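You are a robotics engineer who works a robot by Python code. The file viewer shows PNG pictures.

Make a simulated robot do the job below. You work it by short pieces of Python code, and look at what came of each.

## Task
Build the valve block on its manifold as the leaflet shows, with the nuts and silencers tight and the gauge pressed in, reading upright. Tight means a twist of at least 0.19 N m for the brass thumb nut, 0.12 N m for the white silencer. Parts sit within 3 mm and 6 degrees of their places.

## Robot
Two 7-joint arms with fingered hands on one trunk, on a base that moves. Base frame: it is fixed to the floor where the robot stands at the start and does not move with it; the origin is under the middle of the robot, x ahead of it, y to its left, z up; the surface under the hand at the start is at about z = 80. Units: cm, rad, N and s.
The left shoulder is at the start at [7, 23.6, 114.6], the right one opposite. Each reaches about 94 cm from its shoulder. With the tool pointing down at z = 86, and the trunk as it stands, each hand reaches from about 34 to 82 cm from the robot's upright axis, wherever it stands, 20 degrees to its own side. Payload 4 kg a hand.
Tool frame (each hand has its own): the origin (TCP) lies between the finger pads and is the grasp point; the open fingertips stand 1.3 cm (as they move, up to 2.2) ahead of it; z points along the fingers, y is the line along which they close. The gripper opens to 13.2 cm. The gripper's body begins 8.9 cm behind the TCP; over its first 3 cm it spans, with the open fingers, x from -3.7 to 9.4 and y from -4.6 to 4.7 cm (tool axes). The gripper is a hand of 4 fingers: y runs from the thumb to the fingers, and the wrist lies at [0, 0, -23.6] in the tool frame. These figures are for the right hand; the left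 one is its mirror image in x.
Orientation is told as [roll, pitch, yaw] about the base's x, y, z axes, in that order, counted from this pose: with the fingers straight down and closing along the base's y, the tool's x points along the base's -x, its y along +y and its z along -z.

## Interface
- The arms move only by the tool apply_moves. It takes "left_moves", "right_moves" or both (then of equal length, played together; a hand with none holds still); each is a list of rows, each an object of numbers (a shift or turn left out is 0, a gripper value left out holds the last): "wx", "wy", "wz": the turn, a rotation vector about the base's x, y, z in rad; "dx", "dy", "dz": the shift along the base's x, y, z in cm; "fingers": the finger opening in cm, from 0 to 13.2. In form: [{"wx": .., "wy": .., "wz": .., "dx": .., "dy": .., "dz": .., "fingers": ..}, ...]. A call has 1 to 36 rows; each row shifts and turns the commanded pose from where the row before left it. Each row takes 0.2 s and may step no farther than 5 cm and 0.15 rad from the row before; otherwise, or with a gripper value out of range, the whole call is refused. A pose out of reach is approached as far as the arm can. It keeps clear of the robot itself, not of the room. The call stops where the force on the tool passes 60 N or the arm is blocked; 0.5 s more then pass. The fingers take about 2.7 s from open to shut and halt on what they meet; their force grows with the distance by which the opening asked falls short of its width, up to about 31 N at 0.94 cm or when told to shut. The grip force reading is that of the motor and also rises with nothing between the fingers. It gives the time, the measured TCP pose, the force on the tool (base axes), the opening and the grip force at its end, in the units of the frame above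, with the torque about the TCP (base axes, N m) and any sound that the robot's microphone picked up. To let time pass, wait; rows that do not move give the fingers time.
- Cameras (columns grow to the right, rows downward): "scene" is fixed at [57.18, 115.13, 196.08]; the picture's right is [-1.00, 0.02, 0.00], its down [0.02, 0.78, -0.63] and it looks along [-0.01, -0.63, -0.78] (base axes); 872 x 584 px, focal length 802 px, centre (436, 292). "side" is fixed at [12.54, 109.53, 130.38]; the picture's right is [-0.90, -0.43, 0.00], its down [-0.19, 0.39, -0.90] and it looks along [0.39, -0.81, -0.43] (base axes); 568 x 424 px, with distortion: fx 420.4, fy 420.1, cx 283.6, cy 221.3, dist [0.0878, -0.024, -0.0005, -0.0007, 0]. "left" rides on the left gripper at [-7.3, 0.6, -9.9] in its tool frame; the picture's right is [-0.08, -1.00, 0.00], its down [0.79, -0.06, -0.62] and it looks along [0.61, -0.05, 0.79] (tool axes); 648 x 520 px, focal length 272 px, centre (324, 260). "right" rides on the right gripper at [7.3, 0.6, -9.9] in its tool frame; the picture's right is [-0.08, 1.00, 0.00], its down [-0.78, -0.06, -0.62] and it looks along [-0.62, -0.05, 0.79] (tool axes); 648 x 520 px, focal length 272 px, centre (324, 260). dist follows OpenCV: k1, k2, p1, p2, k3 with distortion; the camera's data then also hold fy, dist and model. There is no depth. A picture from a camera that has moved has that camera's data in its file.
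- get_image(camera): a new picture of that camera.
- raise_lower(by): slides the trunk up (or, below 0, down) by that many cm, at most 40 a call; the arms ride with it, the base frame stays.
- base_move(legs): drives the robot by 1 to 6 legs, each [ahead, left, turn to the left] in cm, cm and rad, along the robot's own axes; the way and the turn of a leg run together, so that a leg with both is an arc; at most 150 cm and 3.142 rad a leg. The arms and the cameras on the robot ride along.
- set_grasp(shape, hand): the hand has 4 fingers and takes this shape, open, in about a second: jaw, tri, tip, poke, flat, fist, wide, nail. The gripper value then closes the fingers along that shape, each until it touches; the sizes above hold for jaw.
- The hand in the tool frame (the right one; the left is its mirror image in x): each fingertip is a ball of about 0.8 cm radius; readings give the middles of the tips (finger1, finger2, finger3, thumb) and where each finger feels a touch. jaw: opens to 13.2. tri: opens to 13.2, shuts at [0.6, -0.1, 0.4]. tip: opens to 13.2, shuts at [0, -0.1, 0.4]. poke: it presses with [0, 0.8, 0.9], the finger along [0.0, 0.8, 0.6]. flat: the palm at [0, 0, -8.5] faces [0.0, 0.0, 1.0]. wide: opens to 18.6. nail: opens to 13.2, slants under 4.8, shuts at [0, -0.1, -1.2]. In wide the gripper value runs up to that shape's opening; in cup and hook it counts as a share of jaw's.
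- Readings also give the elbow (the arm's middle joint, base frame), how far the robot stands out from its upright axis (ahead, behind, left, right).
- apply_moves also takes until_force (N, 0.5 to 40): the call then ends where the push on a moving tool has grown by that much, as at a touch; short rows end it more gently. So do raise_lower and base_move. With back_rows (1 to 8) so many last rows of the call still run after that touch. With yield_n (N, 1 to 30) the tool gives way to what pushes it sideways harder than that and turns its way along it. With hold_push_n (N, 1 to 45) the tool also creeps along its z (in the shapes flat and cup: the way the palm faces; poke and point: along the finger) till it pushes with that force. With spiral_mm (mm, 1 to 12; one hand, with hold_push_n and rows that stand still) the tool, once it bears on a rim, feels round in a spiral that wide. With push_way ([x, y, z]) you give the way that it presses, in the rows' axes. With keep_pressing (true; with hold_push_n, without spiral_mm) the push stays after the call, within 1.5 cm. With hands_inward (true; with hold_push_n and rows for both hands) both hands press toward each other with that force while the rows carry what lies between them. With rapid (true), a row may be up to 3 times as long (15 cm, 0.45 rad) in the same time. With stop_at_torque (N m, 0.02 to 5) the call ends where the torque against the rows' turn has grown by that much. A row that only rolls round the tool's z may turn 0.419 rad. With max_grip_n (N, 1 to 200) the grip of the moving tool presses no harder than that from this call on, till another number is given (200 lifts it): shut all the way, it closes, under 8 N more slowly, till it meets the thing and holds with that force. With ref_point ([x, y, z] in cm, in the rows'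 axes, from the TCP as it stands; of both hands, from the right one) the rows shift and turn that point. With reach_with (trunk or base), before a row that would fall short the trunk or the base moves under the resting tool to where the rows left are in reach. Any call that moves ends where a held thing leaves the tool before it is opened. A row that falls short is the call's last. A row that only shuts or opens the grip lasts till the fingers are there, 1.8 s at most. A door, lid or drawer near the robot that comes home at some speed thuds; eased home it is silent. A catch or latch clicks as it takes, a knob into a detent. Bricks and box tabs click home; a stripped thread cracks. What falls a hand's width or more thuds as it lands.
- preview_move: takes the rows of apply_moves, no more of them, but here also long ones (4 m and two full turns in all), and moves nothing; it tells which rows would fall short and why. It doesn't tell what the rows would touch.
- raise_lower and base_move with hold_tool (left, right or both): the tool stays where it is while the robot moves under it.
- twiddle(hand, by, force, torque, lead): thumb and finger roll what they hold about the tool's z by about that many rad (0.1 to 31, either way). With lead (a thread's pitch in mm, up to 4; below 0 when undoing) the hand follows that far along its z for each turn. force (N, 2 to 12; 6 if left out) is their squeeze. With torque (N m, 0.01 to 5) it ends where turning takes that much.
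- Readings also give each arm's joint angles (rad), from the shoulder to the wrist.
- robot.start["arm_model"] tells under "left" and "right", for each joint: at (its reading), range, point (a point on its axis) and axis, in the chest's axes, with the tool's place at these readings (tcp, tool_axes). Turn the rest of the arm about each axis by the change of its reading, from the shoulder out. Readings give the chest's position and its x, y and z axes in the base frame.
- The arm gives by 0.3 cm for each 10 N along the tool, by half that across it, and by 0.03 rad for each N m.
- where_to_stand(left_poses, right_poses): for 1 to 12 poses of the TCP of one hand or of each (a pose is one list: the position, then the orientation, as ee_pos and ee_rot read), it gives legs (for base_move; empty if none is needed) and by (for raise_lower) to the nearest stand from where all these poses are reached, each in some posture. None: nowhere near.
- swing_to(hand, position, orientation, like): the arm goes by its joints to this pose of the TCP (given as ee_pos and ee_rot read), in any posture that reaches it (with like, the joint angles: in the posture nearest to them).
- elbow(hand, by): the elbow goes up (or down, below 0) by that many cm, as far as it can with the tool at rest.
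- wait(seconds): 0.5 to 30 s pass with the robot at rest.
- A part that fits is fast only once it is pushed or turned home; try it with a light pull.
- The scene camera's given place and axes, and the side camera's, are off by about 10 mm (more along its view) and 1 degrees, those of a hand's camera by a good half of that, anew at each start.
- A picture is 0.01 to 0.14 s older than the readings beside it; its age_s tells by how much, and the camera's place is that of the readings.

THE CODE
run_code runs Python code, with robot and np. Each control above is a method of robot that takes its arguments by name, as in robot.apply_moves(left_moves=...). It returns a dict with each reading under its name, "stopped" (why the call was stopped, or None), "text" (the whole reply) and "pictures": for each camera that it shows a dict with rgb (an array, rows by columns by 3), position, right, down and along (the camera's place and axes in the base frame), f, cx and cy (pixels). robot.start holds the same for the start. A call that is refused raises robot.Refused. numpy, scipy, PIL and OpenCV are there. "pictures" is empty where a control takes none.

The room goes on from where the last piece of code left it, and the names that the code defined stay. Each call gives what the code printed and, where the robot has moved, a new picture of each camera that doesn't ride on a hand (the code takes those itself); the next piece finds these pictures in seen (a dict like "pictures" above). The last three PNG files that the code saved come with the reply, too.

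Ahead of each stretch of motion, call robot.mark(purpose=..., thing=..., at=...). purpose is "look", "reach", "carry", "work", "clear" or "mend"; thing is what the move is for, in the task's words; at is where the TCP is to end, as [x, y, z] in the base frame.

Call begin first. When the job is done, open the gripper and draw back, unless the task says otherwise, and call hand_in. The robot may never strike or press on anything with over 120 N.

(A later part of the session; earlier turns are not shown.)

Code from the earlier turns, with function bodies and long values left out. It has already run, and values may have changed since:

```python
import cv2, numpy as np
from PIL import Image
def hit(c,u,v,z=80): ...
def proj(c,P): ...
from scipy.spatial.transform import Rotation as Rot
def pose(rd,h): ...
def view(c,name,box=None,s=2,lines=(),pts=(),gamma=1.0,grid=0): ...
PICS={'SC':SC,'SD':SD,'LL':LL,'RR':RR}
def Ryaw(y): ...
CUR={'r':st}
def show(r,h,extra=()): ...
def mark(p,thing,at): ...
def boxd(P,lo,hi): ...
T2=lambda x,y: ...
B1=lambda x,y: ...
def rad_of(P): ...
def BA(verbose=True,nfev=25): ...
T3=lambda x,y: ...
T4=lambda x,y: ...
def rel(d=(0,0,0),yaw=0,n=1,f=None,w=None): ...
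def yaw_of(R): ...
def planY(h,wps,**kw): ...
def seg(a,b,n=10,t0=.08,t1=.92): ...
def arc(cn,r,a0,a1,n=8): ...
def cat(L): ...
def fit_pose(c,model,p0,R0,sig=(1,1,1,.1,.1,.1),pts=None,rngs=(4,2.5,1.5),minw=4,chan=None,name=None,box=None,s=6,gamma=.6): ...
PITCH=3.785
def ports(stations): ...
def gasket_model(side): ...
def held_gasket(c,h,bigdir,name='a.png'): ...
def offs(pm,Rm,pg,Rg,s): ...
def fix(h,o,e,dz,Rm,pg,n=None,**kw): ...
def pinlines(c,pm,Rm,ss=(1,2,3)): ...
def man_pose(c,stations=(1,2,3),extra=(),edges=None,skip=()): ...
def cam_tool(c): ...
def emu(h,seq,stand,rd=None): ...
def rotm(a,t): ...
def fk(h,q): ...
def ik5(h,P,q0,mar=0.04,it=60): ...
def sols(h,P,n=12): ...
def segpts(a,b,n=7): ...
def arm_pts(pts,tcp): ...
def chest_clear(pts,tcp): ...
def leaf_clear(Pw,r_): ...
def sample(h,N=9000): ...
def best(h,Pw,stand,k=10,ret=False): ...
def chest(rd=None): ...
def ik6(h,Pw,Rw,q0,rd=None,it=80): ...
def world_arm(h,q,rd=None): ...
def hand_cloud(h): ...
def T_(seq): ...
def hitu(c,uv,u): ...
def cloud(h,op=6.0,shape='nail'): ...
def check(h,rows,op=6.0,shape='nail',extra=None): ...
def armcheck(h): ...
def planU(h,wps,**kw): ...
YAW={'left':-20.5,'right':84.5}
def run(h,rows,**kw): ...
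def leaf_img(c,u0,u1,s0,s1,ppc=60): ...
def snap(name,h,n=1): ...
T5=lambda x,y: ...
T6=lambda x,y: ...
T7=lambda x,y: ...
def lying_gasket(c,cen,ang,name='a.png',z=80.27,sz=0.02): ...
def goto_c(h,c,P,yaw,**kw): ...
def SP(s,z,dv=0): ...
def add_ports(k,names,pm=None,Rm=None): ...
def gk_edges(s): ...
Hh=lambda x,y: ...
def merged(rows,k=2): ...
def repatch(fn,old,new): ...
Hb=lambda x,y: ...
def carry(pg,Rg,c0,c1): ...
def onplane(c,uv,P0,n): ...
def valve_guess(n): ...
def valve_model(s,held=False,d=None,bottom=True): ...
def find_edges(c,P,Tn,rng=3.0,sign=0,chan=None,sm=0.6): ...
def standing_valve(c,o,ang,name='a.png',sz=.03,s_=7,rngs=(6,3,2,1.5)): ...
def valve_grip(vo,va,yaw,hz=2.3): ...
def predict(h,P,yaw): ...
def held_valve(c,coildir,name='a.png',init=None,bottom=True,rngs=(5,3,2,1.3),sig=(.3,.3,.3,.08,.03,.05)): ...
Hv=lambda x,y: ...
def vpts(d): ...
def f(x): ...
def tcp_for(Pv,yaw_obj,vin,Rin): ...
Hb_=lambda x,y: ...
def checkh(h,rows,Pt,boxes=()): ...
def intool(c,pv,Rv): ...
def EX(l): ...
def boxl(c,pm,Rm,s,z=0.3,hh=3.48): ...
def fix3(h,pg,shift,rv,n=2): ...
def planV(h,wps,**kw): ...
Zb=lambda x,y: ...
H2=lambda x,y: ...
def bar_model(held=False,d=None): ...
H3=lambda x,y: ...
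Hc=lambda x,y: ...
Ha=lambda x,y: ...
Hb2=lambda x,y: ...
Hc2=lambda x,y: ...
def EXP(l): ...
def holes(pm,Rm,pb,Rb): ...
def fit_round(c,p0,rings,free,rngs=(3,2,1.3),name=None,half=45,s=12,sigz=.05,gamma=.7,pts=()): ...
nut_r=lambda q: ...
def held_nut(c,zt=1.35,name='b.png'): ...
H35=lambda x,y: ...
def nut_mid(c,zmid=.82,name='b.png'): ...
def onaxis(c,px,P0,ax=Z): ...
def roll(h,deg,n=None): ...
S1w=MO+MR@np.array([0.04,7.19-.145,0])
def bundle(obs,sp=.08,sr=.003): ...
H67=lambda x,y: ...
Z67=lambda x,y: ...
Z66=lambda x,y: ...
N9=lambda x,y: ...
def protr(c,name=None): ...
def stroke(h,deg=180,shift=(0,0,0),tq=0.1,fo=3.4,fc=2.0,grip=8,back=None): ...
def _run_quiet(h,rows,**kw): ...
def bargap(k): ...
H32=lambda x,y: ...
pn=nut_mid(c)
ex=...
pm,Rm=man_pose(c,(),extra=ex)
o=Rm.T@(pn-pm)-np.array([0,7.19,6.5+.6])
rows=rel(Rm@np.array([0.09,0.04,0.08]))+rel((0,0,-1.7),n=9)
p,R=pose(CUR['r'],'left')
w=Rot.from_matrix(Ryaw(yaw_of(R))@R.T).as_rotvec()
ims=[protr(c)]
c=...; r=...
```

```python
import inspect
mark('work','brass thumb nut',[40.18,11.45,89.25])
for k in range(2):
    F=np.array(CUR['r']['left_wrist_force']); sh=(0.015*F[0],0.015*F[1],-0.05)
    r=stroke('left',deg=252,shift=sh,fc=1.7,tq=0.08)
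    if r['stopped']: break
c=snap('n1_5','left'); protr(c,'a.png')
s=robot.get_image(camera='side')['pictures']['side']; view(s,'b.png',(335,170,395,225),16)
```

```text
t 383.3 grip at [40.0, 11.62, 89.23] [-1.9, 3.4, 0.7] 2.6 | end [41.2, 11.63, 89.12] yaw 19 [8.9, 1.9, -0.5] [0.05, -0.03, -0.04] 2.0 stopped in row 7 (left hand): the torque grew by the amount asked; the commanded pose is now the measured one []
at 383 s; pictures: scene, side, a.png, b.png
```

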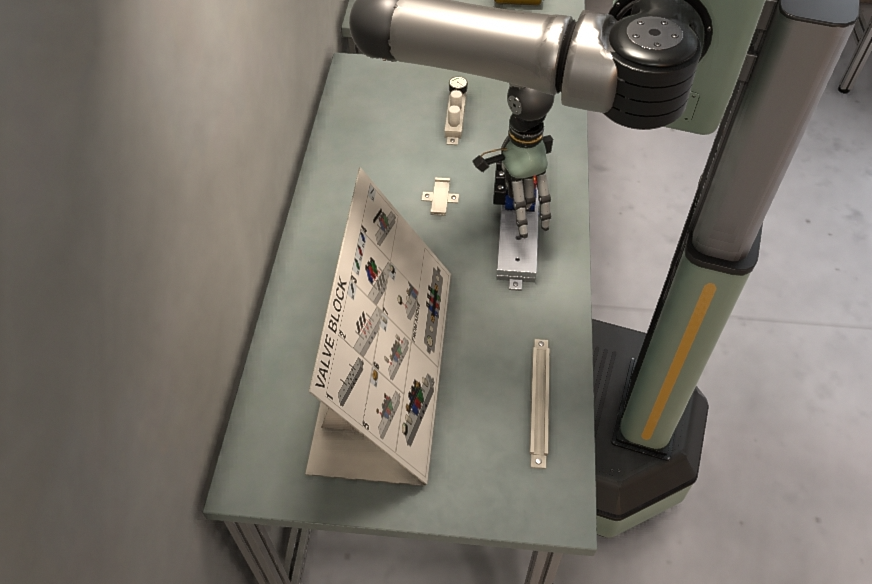

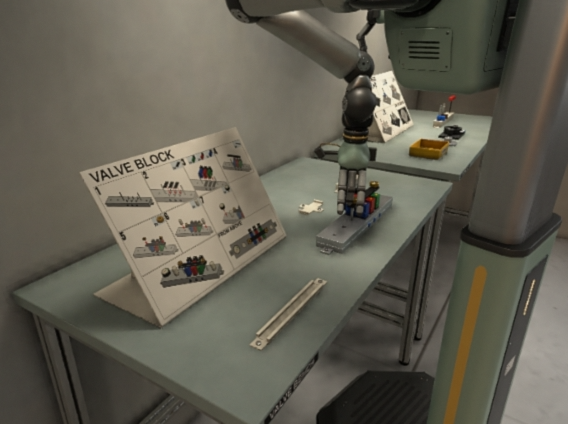

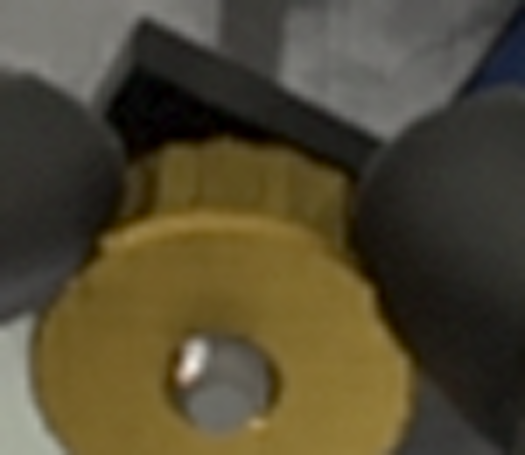

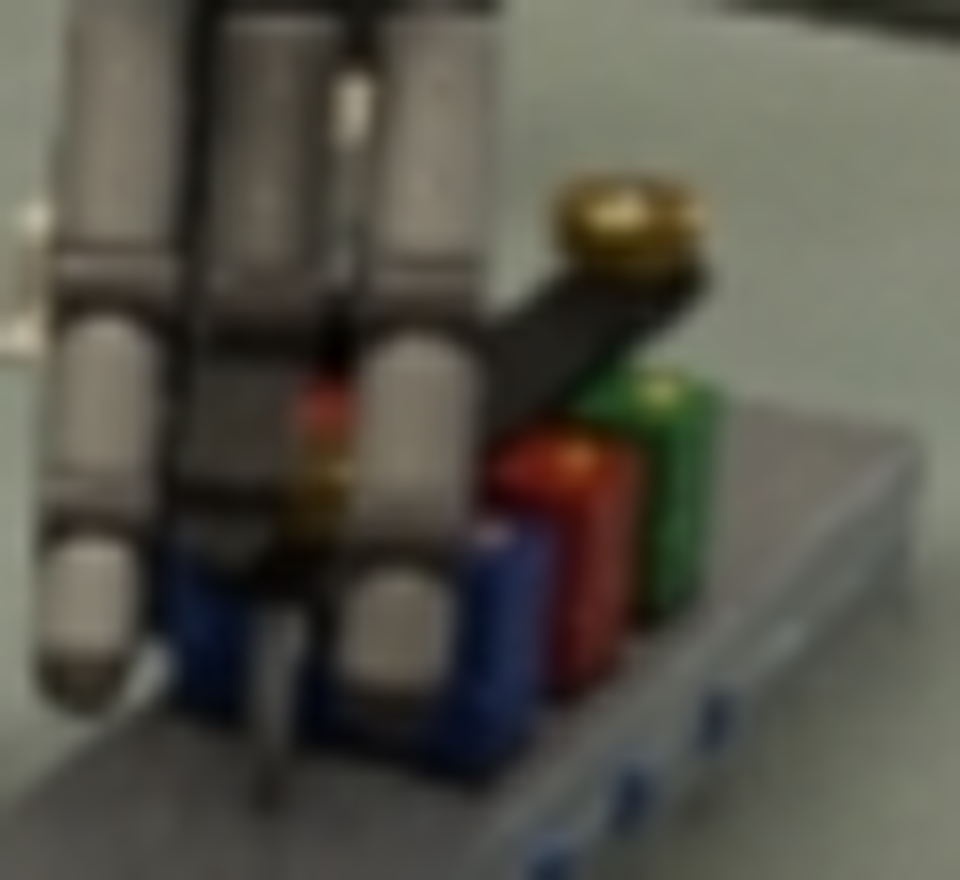

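```python
view(c,'a.png',(200,130,450,330),4,gamma=.7)
print(CUR['r']['text'])
```

```text
t: 383.3
left_ee_pos: [41.2, 11.63, 89.12]
left_ee_rot: [-0.003, -0.023, 0.326]
left_wrist_force: [8.9, 1.9, -0.5]
left_ft_torque: [0.05, -0.03, -0.04]
left_opening: 2.0
left_gripper_force: 8.0
left_shape: tip
left_fingertips: [[-2.29, 8.39, 0.11], [0.07, 1.58, 0.42], [2.31, 7.77, 0.4], [-0.03, -1.63, 0.22]]
left_touch: [-, [0.35, 1.17, 0.36], -, [0.19, -0.87, 0.18]]
left_joint angles: [1.555, -0.003, -2.208, 2.213, -1.07, -0.391, -0.33]
left_elbow: [62.42, 22.39, 134.17]
right_ee_pos: [47.58, -30.61, 120.05]
right_ee_rot: [-0.006, 0.003, 1.475]
right_wrist_force: [0.5, -1.1, 0.5]
right_ft_torque: [0.0, 0.0, -0.04]
right_opening: 6.59
right_gripper_force: 0.0
right_shape: nail
right_fingertips: [[2.27, 10.33, -1.18], [-0.06, 4.1, 0.08], [-2.27, 10.29, -1.19], [0.02, -4.3, 0.06]]
right_joint angles: [2.52, 0.937, -2.347, 2.009, -1.393, 0.469, -0.927]
right_elbow: [19.12, -37.14, 153.51]
left joints allow a turn about the tool's z of: [2.793, -3.316]
trunk travel left (down, up): [-85.2, 8.8]
robot x, y, heading: [16.34, 17.08, -0.362]
stands out: [54.2, 28.8, 30.5, 58.6]
chest position: [16.58, 17.3, 136.75]
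chest axes: [[0.9366, -0.3503, -0.0032], [0.3503, 0.9366, 0.0005], [0.0028, -0.0016, 1.0]]
stopped in row 7 (left hand): the torque grew by the amount asked; the commanded pose is now the measured one
at 383 s; pictures: a.png
```

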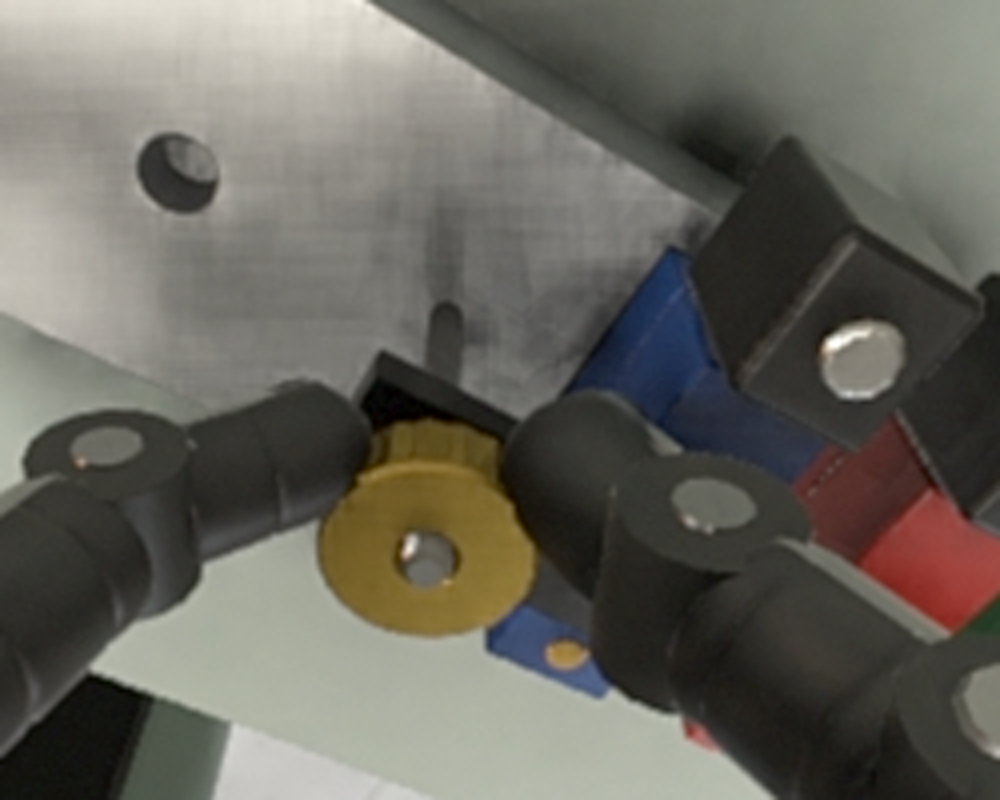

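```python
p,R=pose(c['rd'],'left'); print(p, CUR['r']['left_ee_pos'])
for z in (89.0,89.15,89.3): print(z,hit(c,200+428/4-.4,130+548/4-.4,z))
print(hit(c,200+428/4-.4,130+568/4-.4,89.45), S1w)
for k in ['n1_1','n1_2','n1_3','n1_4']: print(k in PICS)
print(list(PICS)[-12:])
```

```text
[41.13 11.62 88.98] [41.2, 11.63, 89.12]
89.0 [40.16 11.43 89.  ]
89.15 [40.27 11.46 89.15]
89.3 [40.38 11.49 89.3 ]
[40.23 11.43 89.45] [40.16 11.36 82.98]
False
False
False
False
['L72', 'L73', 'L74', 'L75', 'L76', 'L77', 'L78', 'L79', 'L80', 'L80_0', 'L80_1', 'n1_5']
at 383 s; pictures: none, as the robot has not moved
```

```python
N1=np.array([40.2,11.42,89.25])
mark('work','brass thumb nut',N1)
p,R=pose(CUR['r'],'left')
wt=Rot.from_matrix(Ryaw(YAW['left'])@R.T).as_rotvec()
back=138-YAW['left']
rows=rel(f=3.6)+rel(N1-p,w=wt)+rel(n=6,yaw=back)+rel(f=1.7)
r=run('left',rows,max_grip_n=8)
print(r['left_touch'],r['left_fingertips'])
c=snap('n1_6','left'); view(c,'a.png',(200,130,450,330),4,gamma=.7)
print(hit(c,*proj(c,[40.22,11.44,89.15]),89.15),proj(c,[40.22,11.44,89.15]))
```

```text
stopped: None t 388.7 | ee_pos=[39.76, 11.28, 89.23] ee_rot=[-0.001, 0.009, 2.409] wrist_force=[2.9, 1.3, 0.7] ft_torque=[0.04, 0.01, -0.01] opening=2.49 gripper_force=7.9 joint angles=[1.417, 0.068, -2.075, 2.217, -1.243, -0.44, 1.742] elbow=[62.84, 24.91, 129.9]
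  > left_touch: [-, [0.1, 0.85, 0.46], -, [0.07, -1.62, 0.28]]
  > left joints allow a turn about the tool's z of: [4.887, -1.222]
[None, [0.1, 0.85, 0.46], None, [0.07, -1.62, 0.28]] [[-2.34, 8.94, -0.32], [0.03, 1.5, 0.22], [2.31, 9.03, -0.15], [-0.06, -2.29, 0.33]]
[40.22 11.44 89.15] [320.1  253.38]
at 389 s; pictures: scene, side, a.png
```

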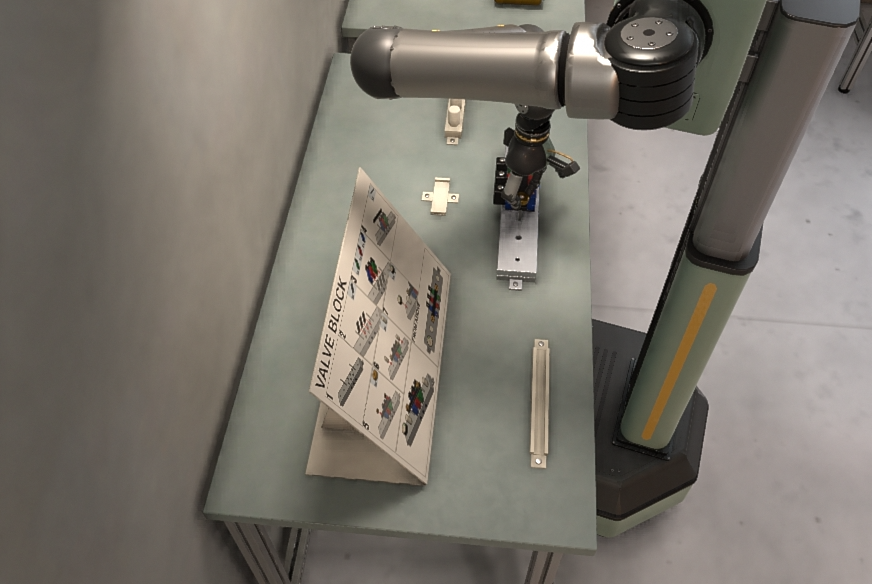

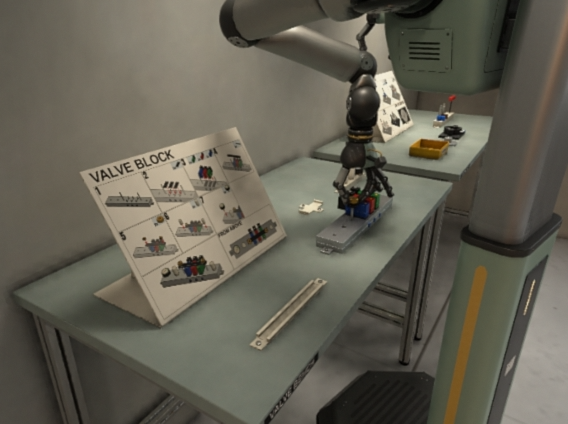

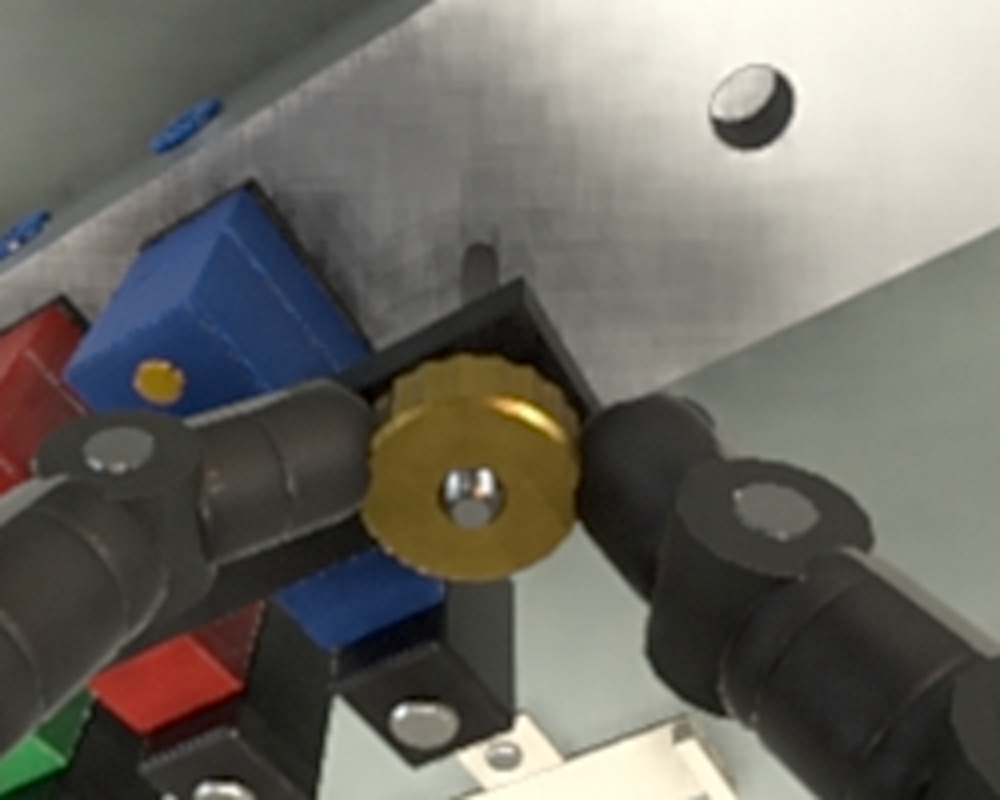

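```python
rows=rel((0.36,0.12,0))+rel(n=11,yaw=-252)
r=run('left',rows,stop_at_torque=0.08)
print(r['left_touch'],r['left_fingertips'])
c=snap('n1_7','left'); view(c,'a.png',(200,130,450,330),4,gamma=.7)
s=robot.get_image(camera='side')['pictures']['side']; view(s,'b.png',(335,170,395,225),16)
```

```text
stopped: None t 391.6 | ee_pos=[40.21, 11.31, 89.32] ee_rot=[-0.002, 0.012, -1.989] wrist_force=[2.1, 0.9, 1.3] ft_torque=[0.0, 0.0, 0.04] opening=2.05 gripper_force=7.6 joint angles=[1.686, -0.117, -2.302, 2.229, -0.892, -0.321, -2.585] elbow=[60.47, 18.96, 138.26]
  > left_touch: [-, [-0.02, 1.09, 0.56], -, [-0.02, -1.26, 0.31]]
  > left joints allow a turn about the tool's z of: [0.524, -5.585]
[None, [-0.02, 1.09, 0.56], None, [-0.02, -1.26, 0.31]] [[-2.38, 7.82, 0.42], [0.11, 1.61, 0.43], [2.3, 8.71, -0.02], [-0.03, -2.09, 0.33]]
at 392 s; pictures: scene, side, a.png, b.png
```

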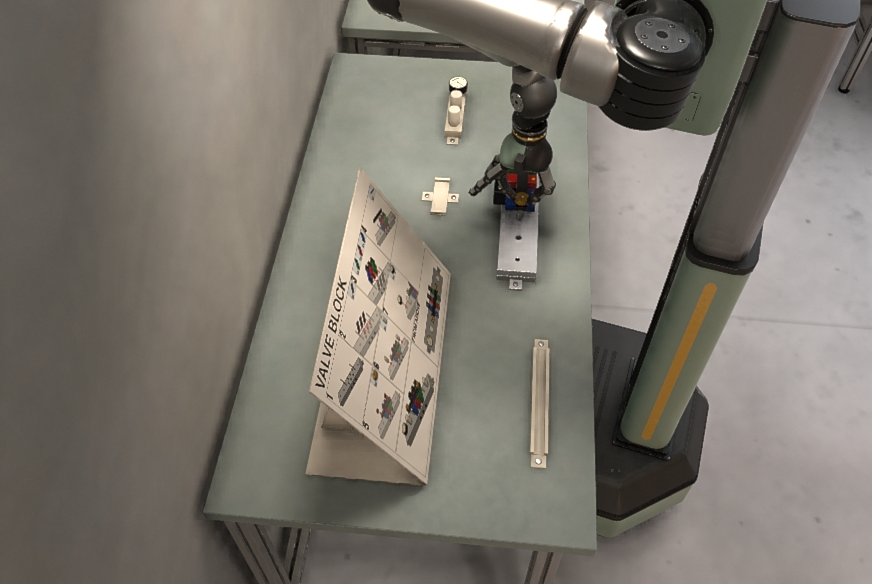

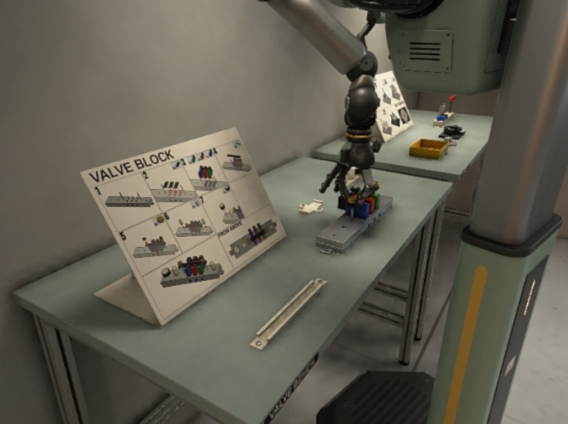

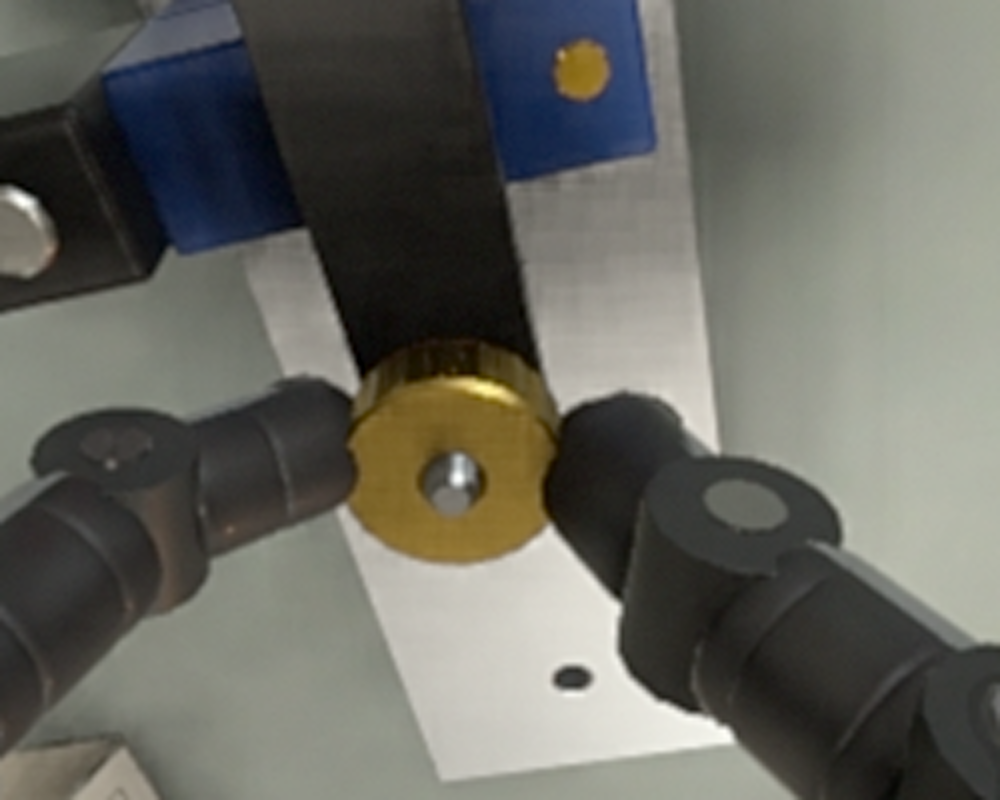

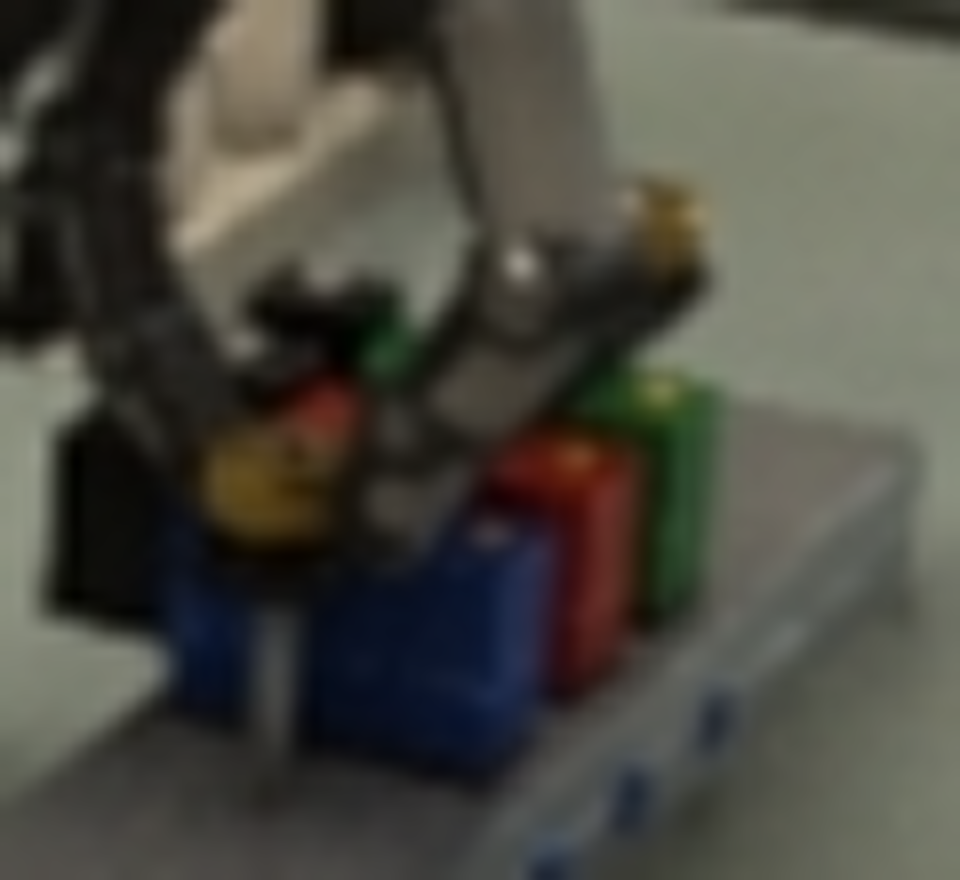

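```python
r=_run_quiet('left',rel((0,0.03,-0.06),f=3.4)+rel(n=11,yaw=252)+rel(f=1.7),max_grip_n=8)
print(r['left_ee_pos'],r['left_wrist_force'],r['left_touch'],r['left_opening'])
p,R=pose(r,'left'); off=R.T@(np.array([40.2,11.43,89.25])-p); print('nut in tool',off)
if abs(off[0])<0.3:
    r=run('left',rel(n=12,yaw=-252),stop_at_torque=0.08)
c=snap('n1_8','left'); view(c,'a.png',(200,130,450,330),4,gamma=.7)
s=robot.get_image(camera='side')['pictures']['side']; view(s,'b.png',(335,170,395,225),16)
```

```text
[40.05, 11.53, 89.28] [0.8, 2.0, 0.6] [None, [0.11, 1.36, 0.4], None, [0.09, -1.26, 0.31]] 2.44
nut in tool [ 0.18 -0.03  0.03]
stopped: None t 399.8 | ee_pos=[40.1, 11.5, 89.17] ee_rot=[0.002, 0.012, -1.988] wrist_force=[0.5, 1.0, 0.7] ft_torque=[0.03, -0.04, 0.05] opening=1.93 gripper_force=6.7 joint angles=[1.712, -0.143, -2.325, 2.238, -0.855, -0.319, -2.567] elbow=[60.04, 18.47, 139.29]
  > left_touch: [-, [-0.03, 1.26, 0.44], -, [0.13, -1.17, 0.28]]
  > left joints allow a turn about the tool's z of: [0.524, -5.585]
at 400 s; pictures: scene, side, a.png, b.png
```

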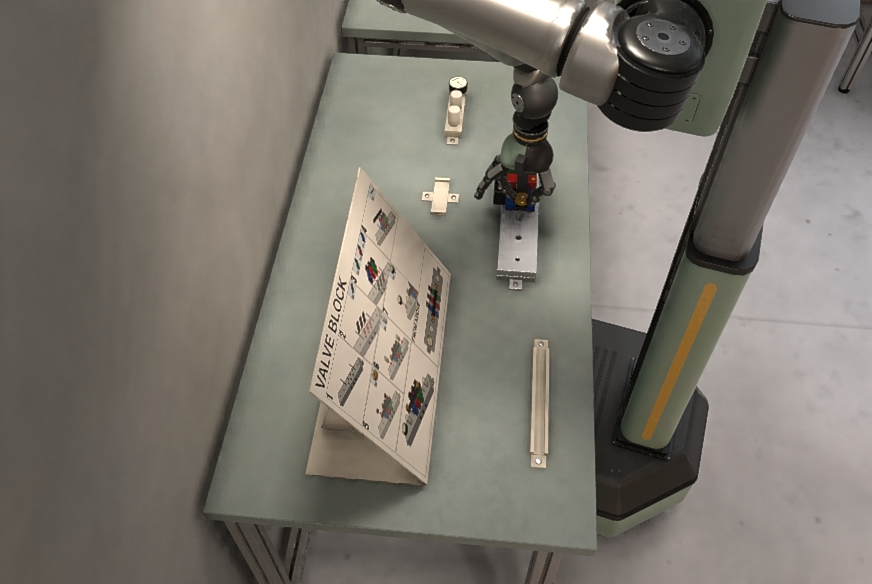

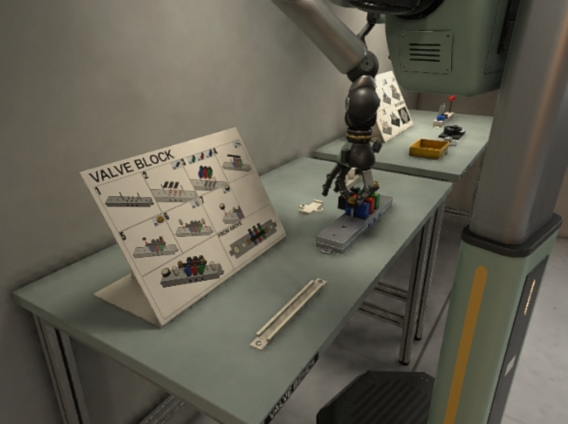

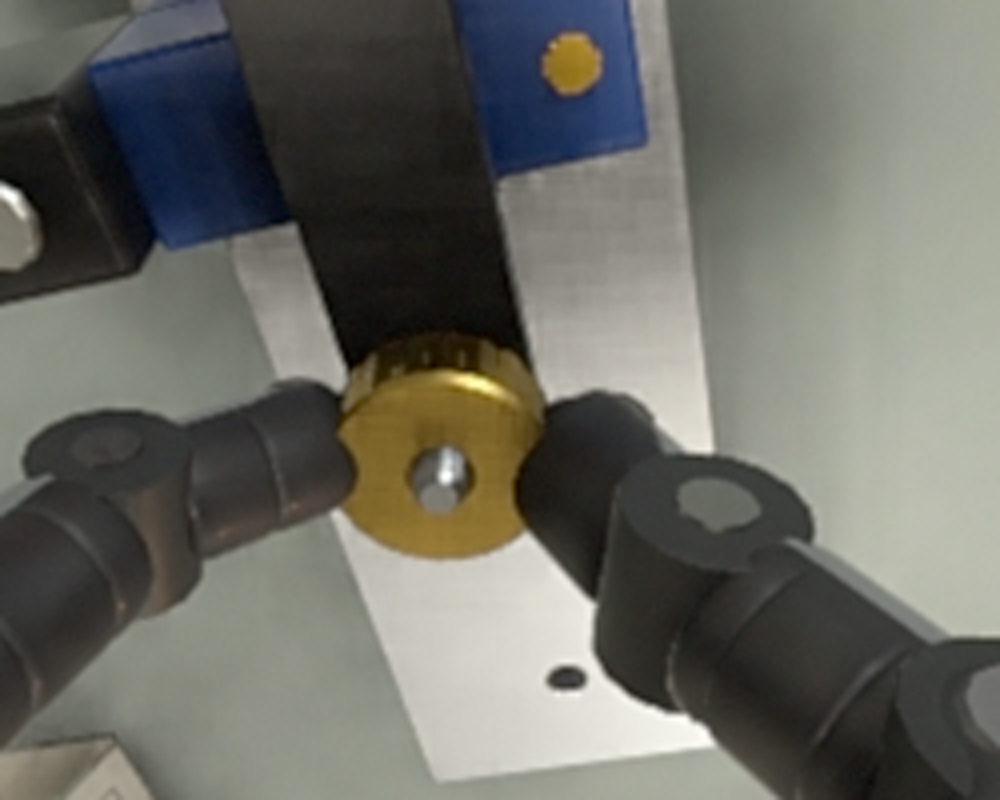

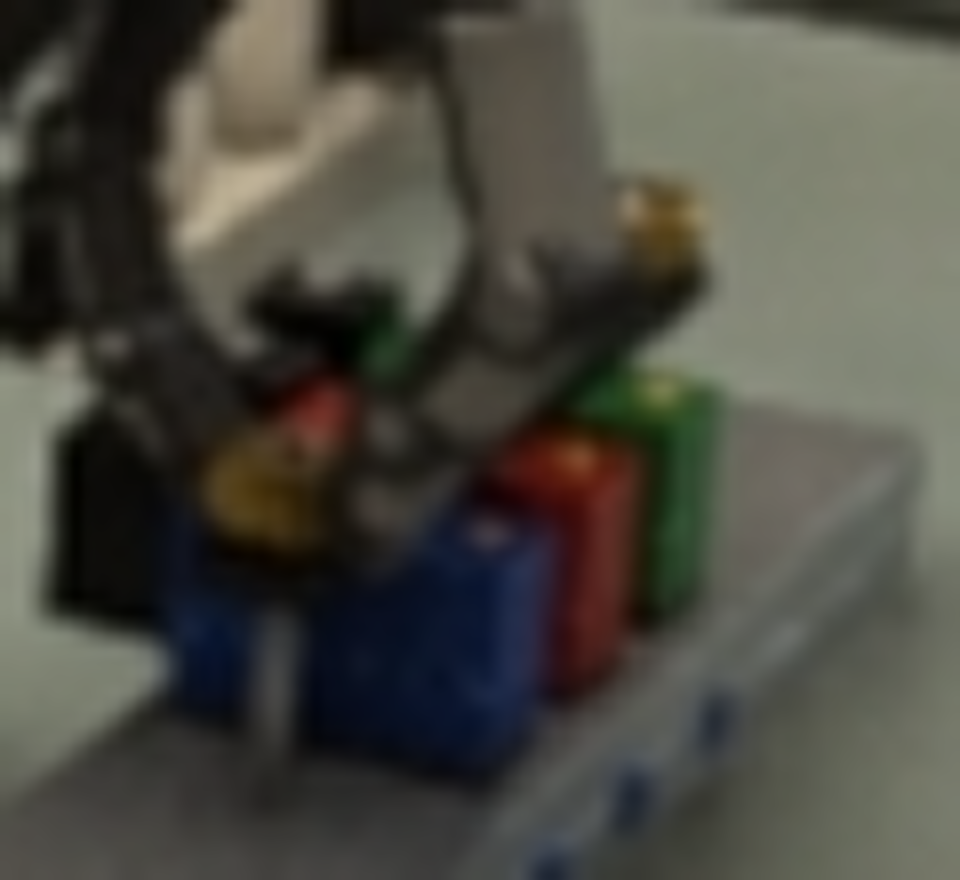

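```python
mark('work','brass thumb nut',[40.15,11.45,88.85])
rows=rel((0.03,-0.05,0),f=3.6)+rel(n=10,yaw=236)+rel((0,0,-0.36))+rel(f=1.5)
r=_run_quiet('left',rows,max_grip_n=18); show(r,'left')
print(r['left_fingertips'])
p,R=pose(r,'left'); off=R.T@(np.array([40.2,11.43,89.25])-p); print('nut in tool',off)
c=snap('n1_9','left'); view(c,'a.png',(200,130,450,330),4,gamma=.7)
```

```text
stopped: None t 404.7 | ee_pos=[40.06, 11.38, 88.8] ee_rot=[0.0, 0.009, 2.133] wrist_force=[-0.4, -0.2, 1.6] ft_torque=[-0.01, 0.01, -0.04] opening=2.34 gripper_force=7.3 joint angles=[1.438, 0.07, -2.108, 2.213, -1.194, -0.438, 1.443] elbow=[62.92, 24.65, 130.44]
  > left_touch: [-, [0.29, 1.47, 1.0], -, [-0.1, -1.49, 0.65]]
  > left joints allow a turn about the tool's z of: [4.538, -1.571]
[[-2.33, 9.95, -0.89], [-0.04, 1.69, 0.51], [2.28, 9.92, -0.9], [0.1, -1.95, 0.29]]
nut in tool [ 0.04 -0.15 -0.45]
at 405 s; pictures: scene, side, a.png
```

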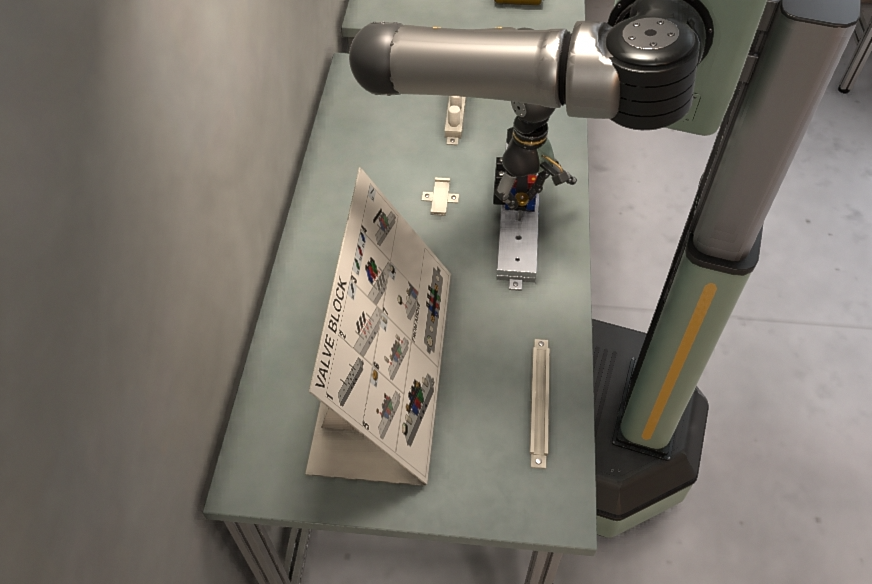

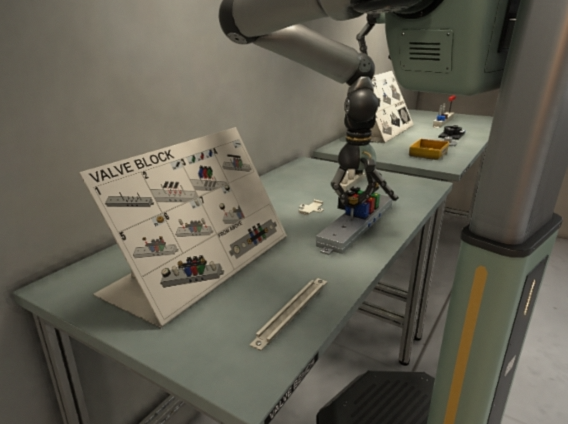

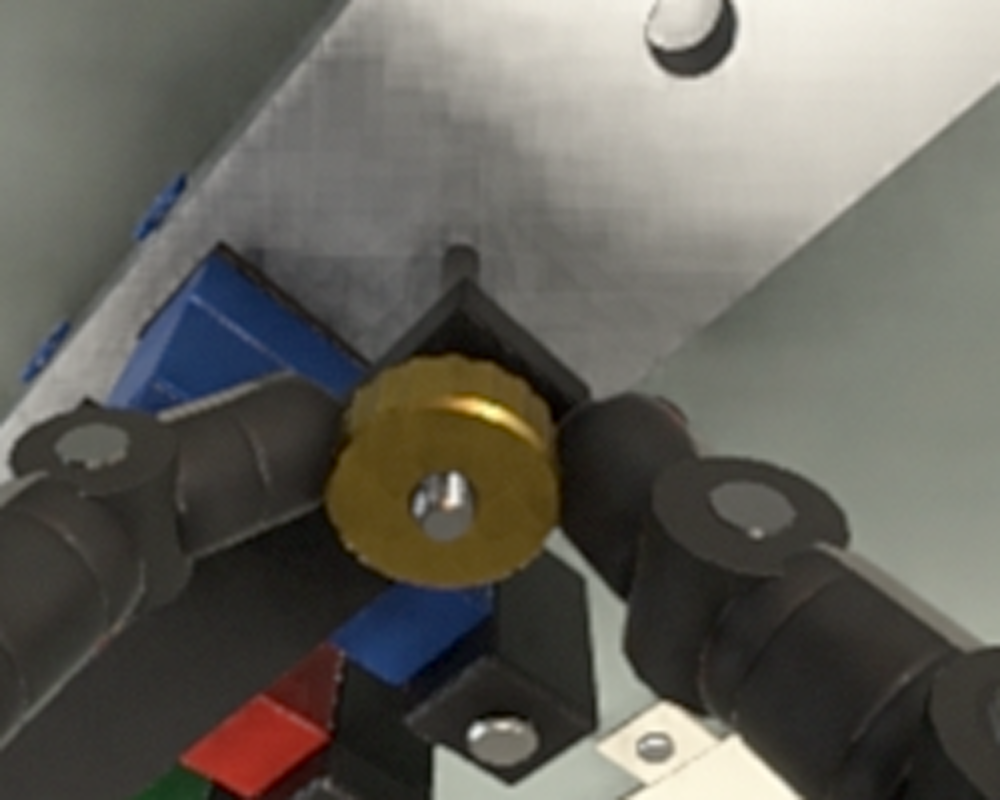

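```python
r=run('left',rel((0,0,0.05),f=1.2,n=2)+rel(n=14,yaw=-78),stop_at_torque=0.12)
print(r['left_fingertips'],YAW)
c=snap('n1_10','left'); view(c,'a.png',(200,130,450,330),4,gamma=.7)
```

```text
stopped: None t 408.4 | ee_pos=[40.16, 11.38, 89.09] ee_rot=[0.003, 0.008, 0.769] wrist_force=[-2.4, 1.0, 5.2] ft_torque=[0.03, 0.07, 0.06] opening=1.67 gripper_force=15.9 joint angles=[1.543, 0.014, -2.189, 2.22, -1.063, -0.382, 0.099] elbow=[62.42, 23.16, 133.74]
  > left_touch: [-, [-0.02, 1.21, 0.58], -, [0.04, -1.24, 0.3]]
  > left joints allow a turn about the tool's z of: [3.142, -2.967]
[[-2.24, 8.63, 0.12], [-0.03, 1.41, 0.4], [2.47, 7.76, 0.38], [0.05, -1.52, 0.24]] {'left': np.float64(44.059079357394666), 'right': 84.5}
at 408 s; pictures: scene, side, a.png
```

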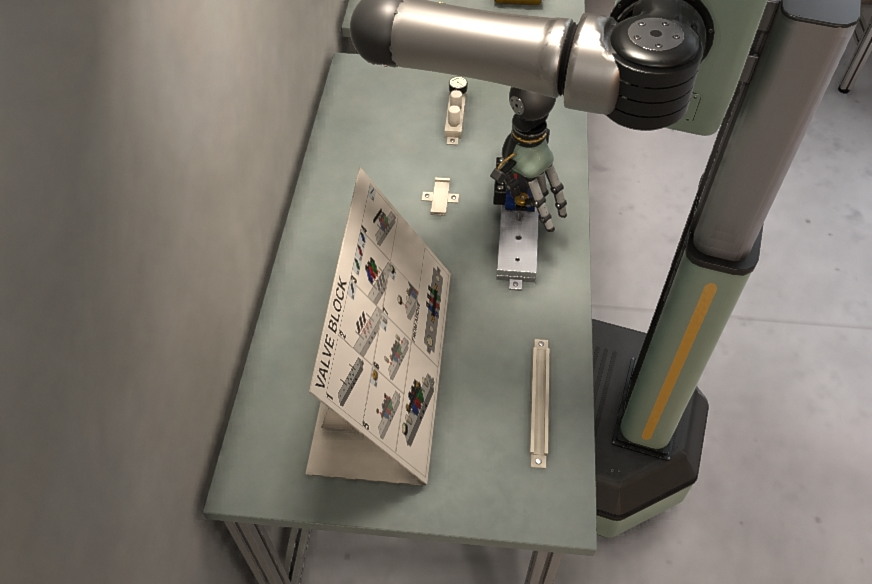

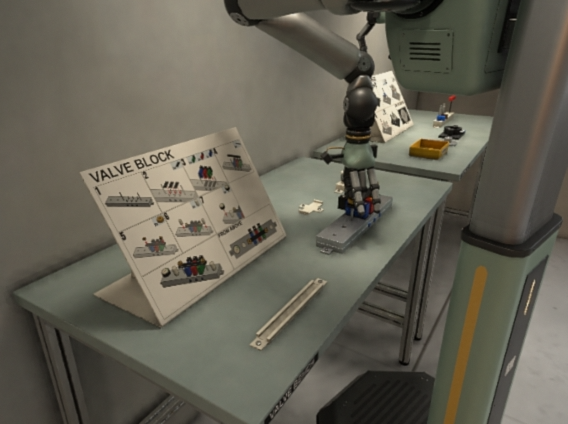

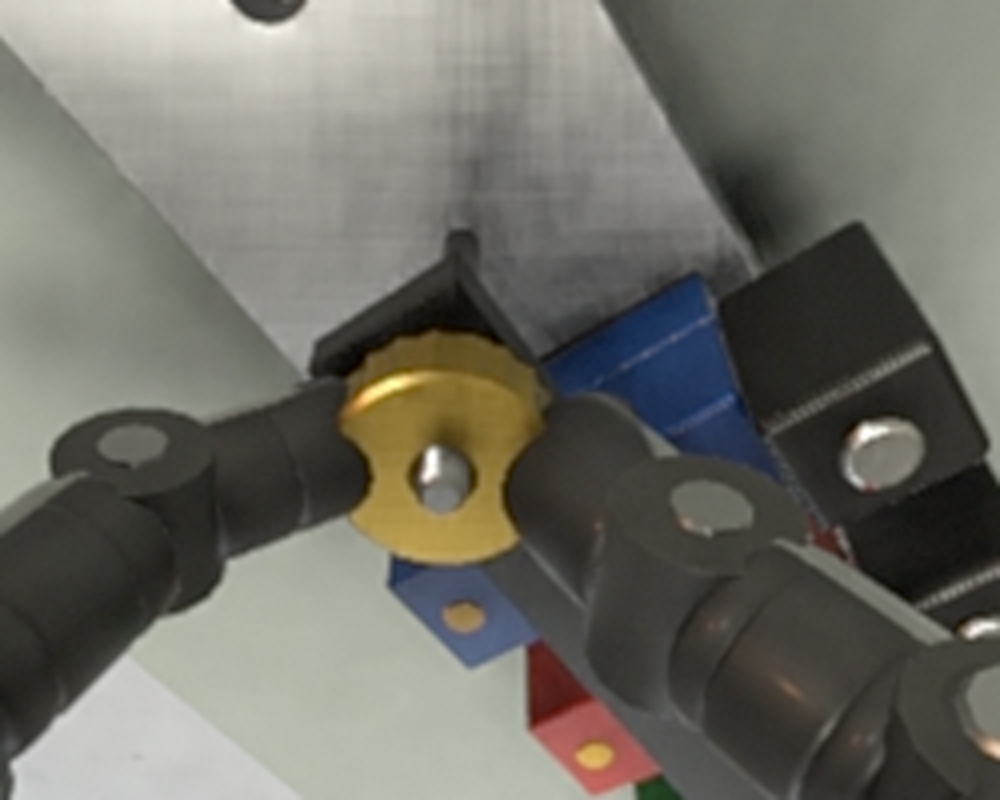

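```python
r=run('left',rel((0,0,0.33),yaw=-16,n=2)+rel(n=15,yaw=-140),stop_at_torque=0.10)
print(r['left_fingertips'],YAW)
c=snap('n1_11','left'); view(c,'a.png',(200,130,450,330),4,gamma=.7)
s=robot.get_image(camera='side')['pictures']['side']; view(s,'b.png',(335,170,395,225),16)
```

```text
stopped: stopped in row 17 (left hand): the torque grew by the amount asked; the commanded pose is now the measured one t 412.7 | ee_pos=[40.19, 11.45, 89.32] ee_rot=[0.001, 0.008, -1.942] wrist_force=[1.7, 0.9, 0.4] ft_torque=[0.03, 0.0, 0.2] opening=1.49 gripper_force=6.7 joint angles=[1.681, -0.112, -2.297, 2.234, -0.899, -0.33, -2.538] elbow=[60.85, 19.22, 137.92]
  > left_touch: [-, [-0.02, 1.31, 0.42], -, [0.08, -1.22, 0.31]]
  > left joints allow a turn about the tool's z of: [0.524, -5.585]
  > stopped in row 17 (left hand): the torque grew by the amount asked; the commanded pose is now the measured one
[[-2.31, 8.68, 0.02], [-0.02, 1.4, 0.44], [2.47, 7.76, 0.38], [0.01, -1.63, 0.31]] {'left': np.float64(-111.26886217590551), 'right': 84.5}
at 413 s; pictures: scene, side, a.png, b.png
```

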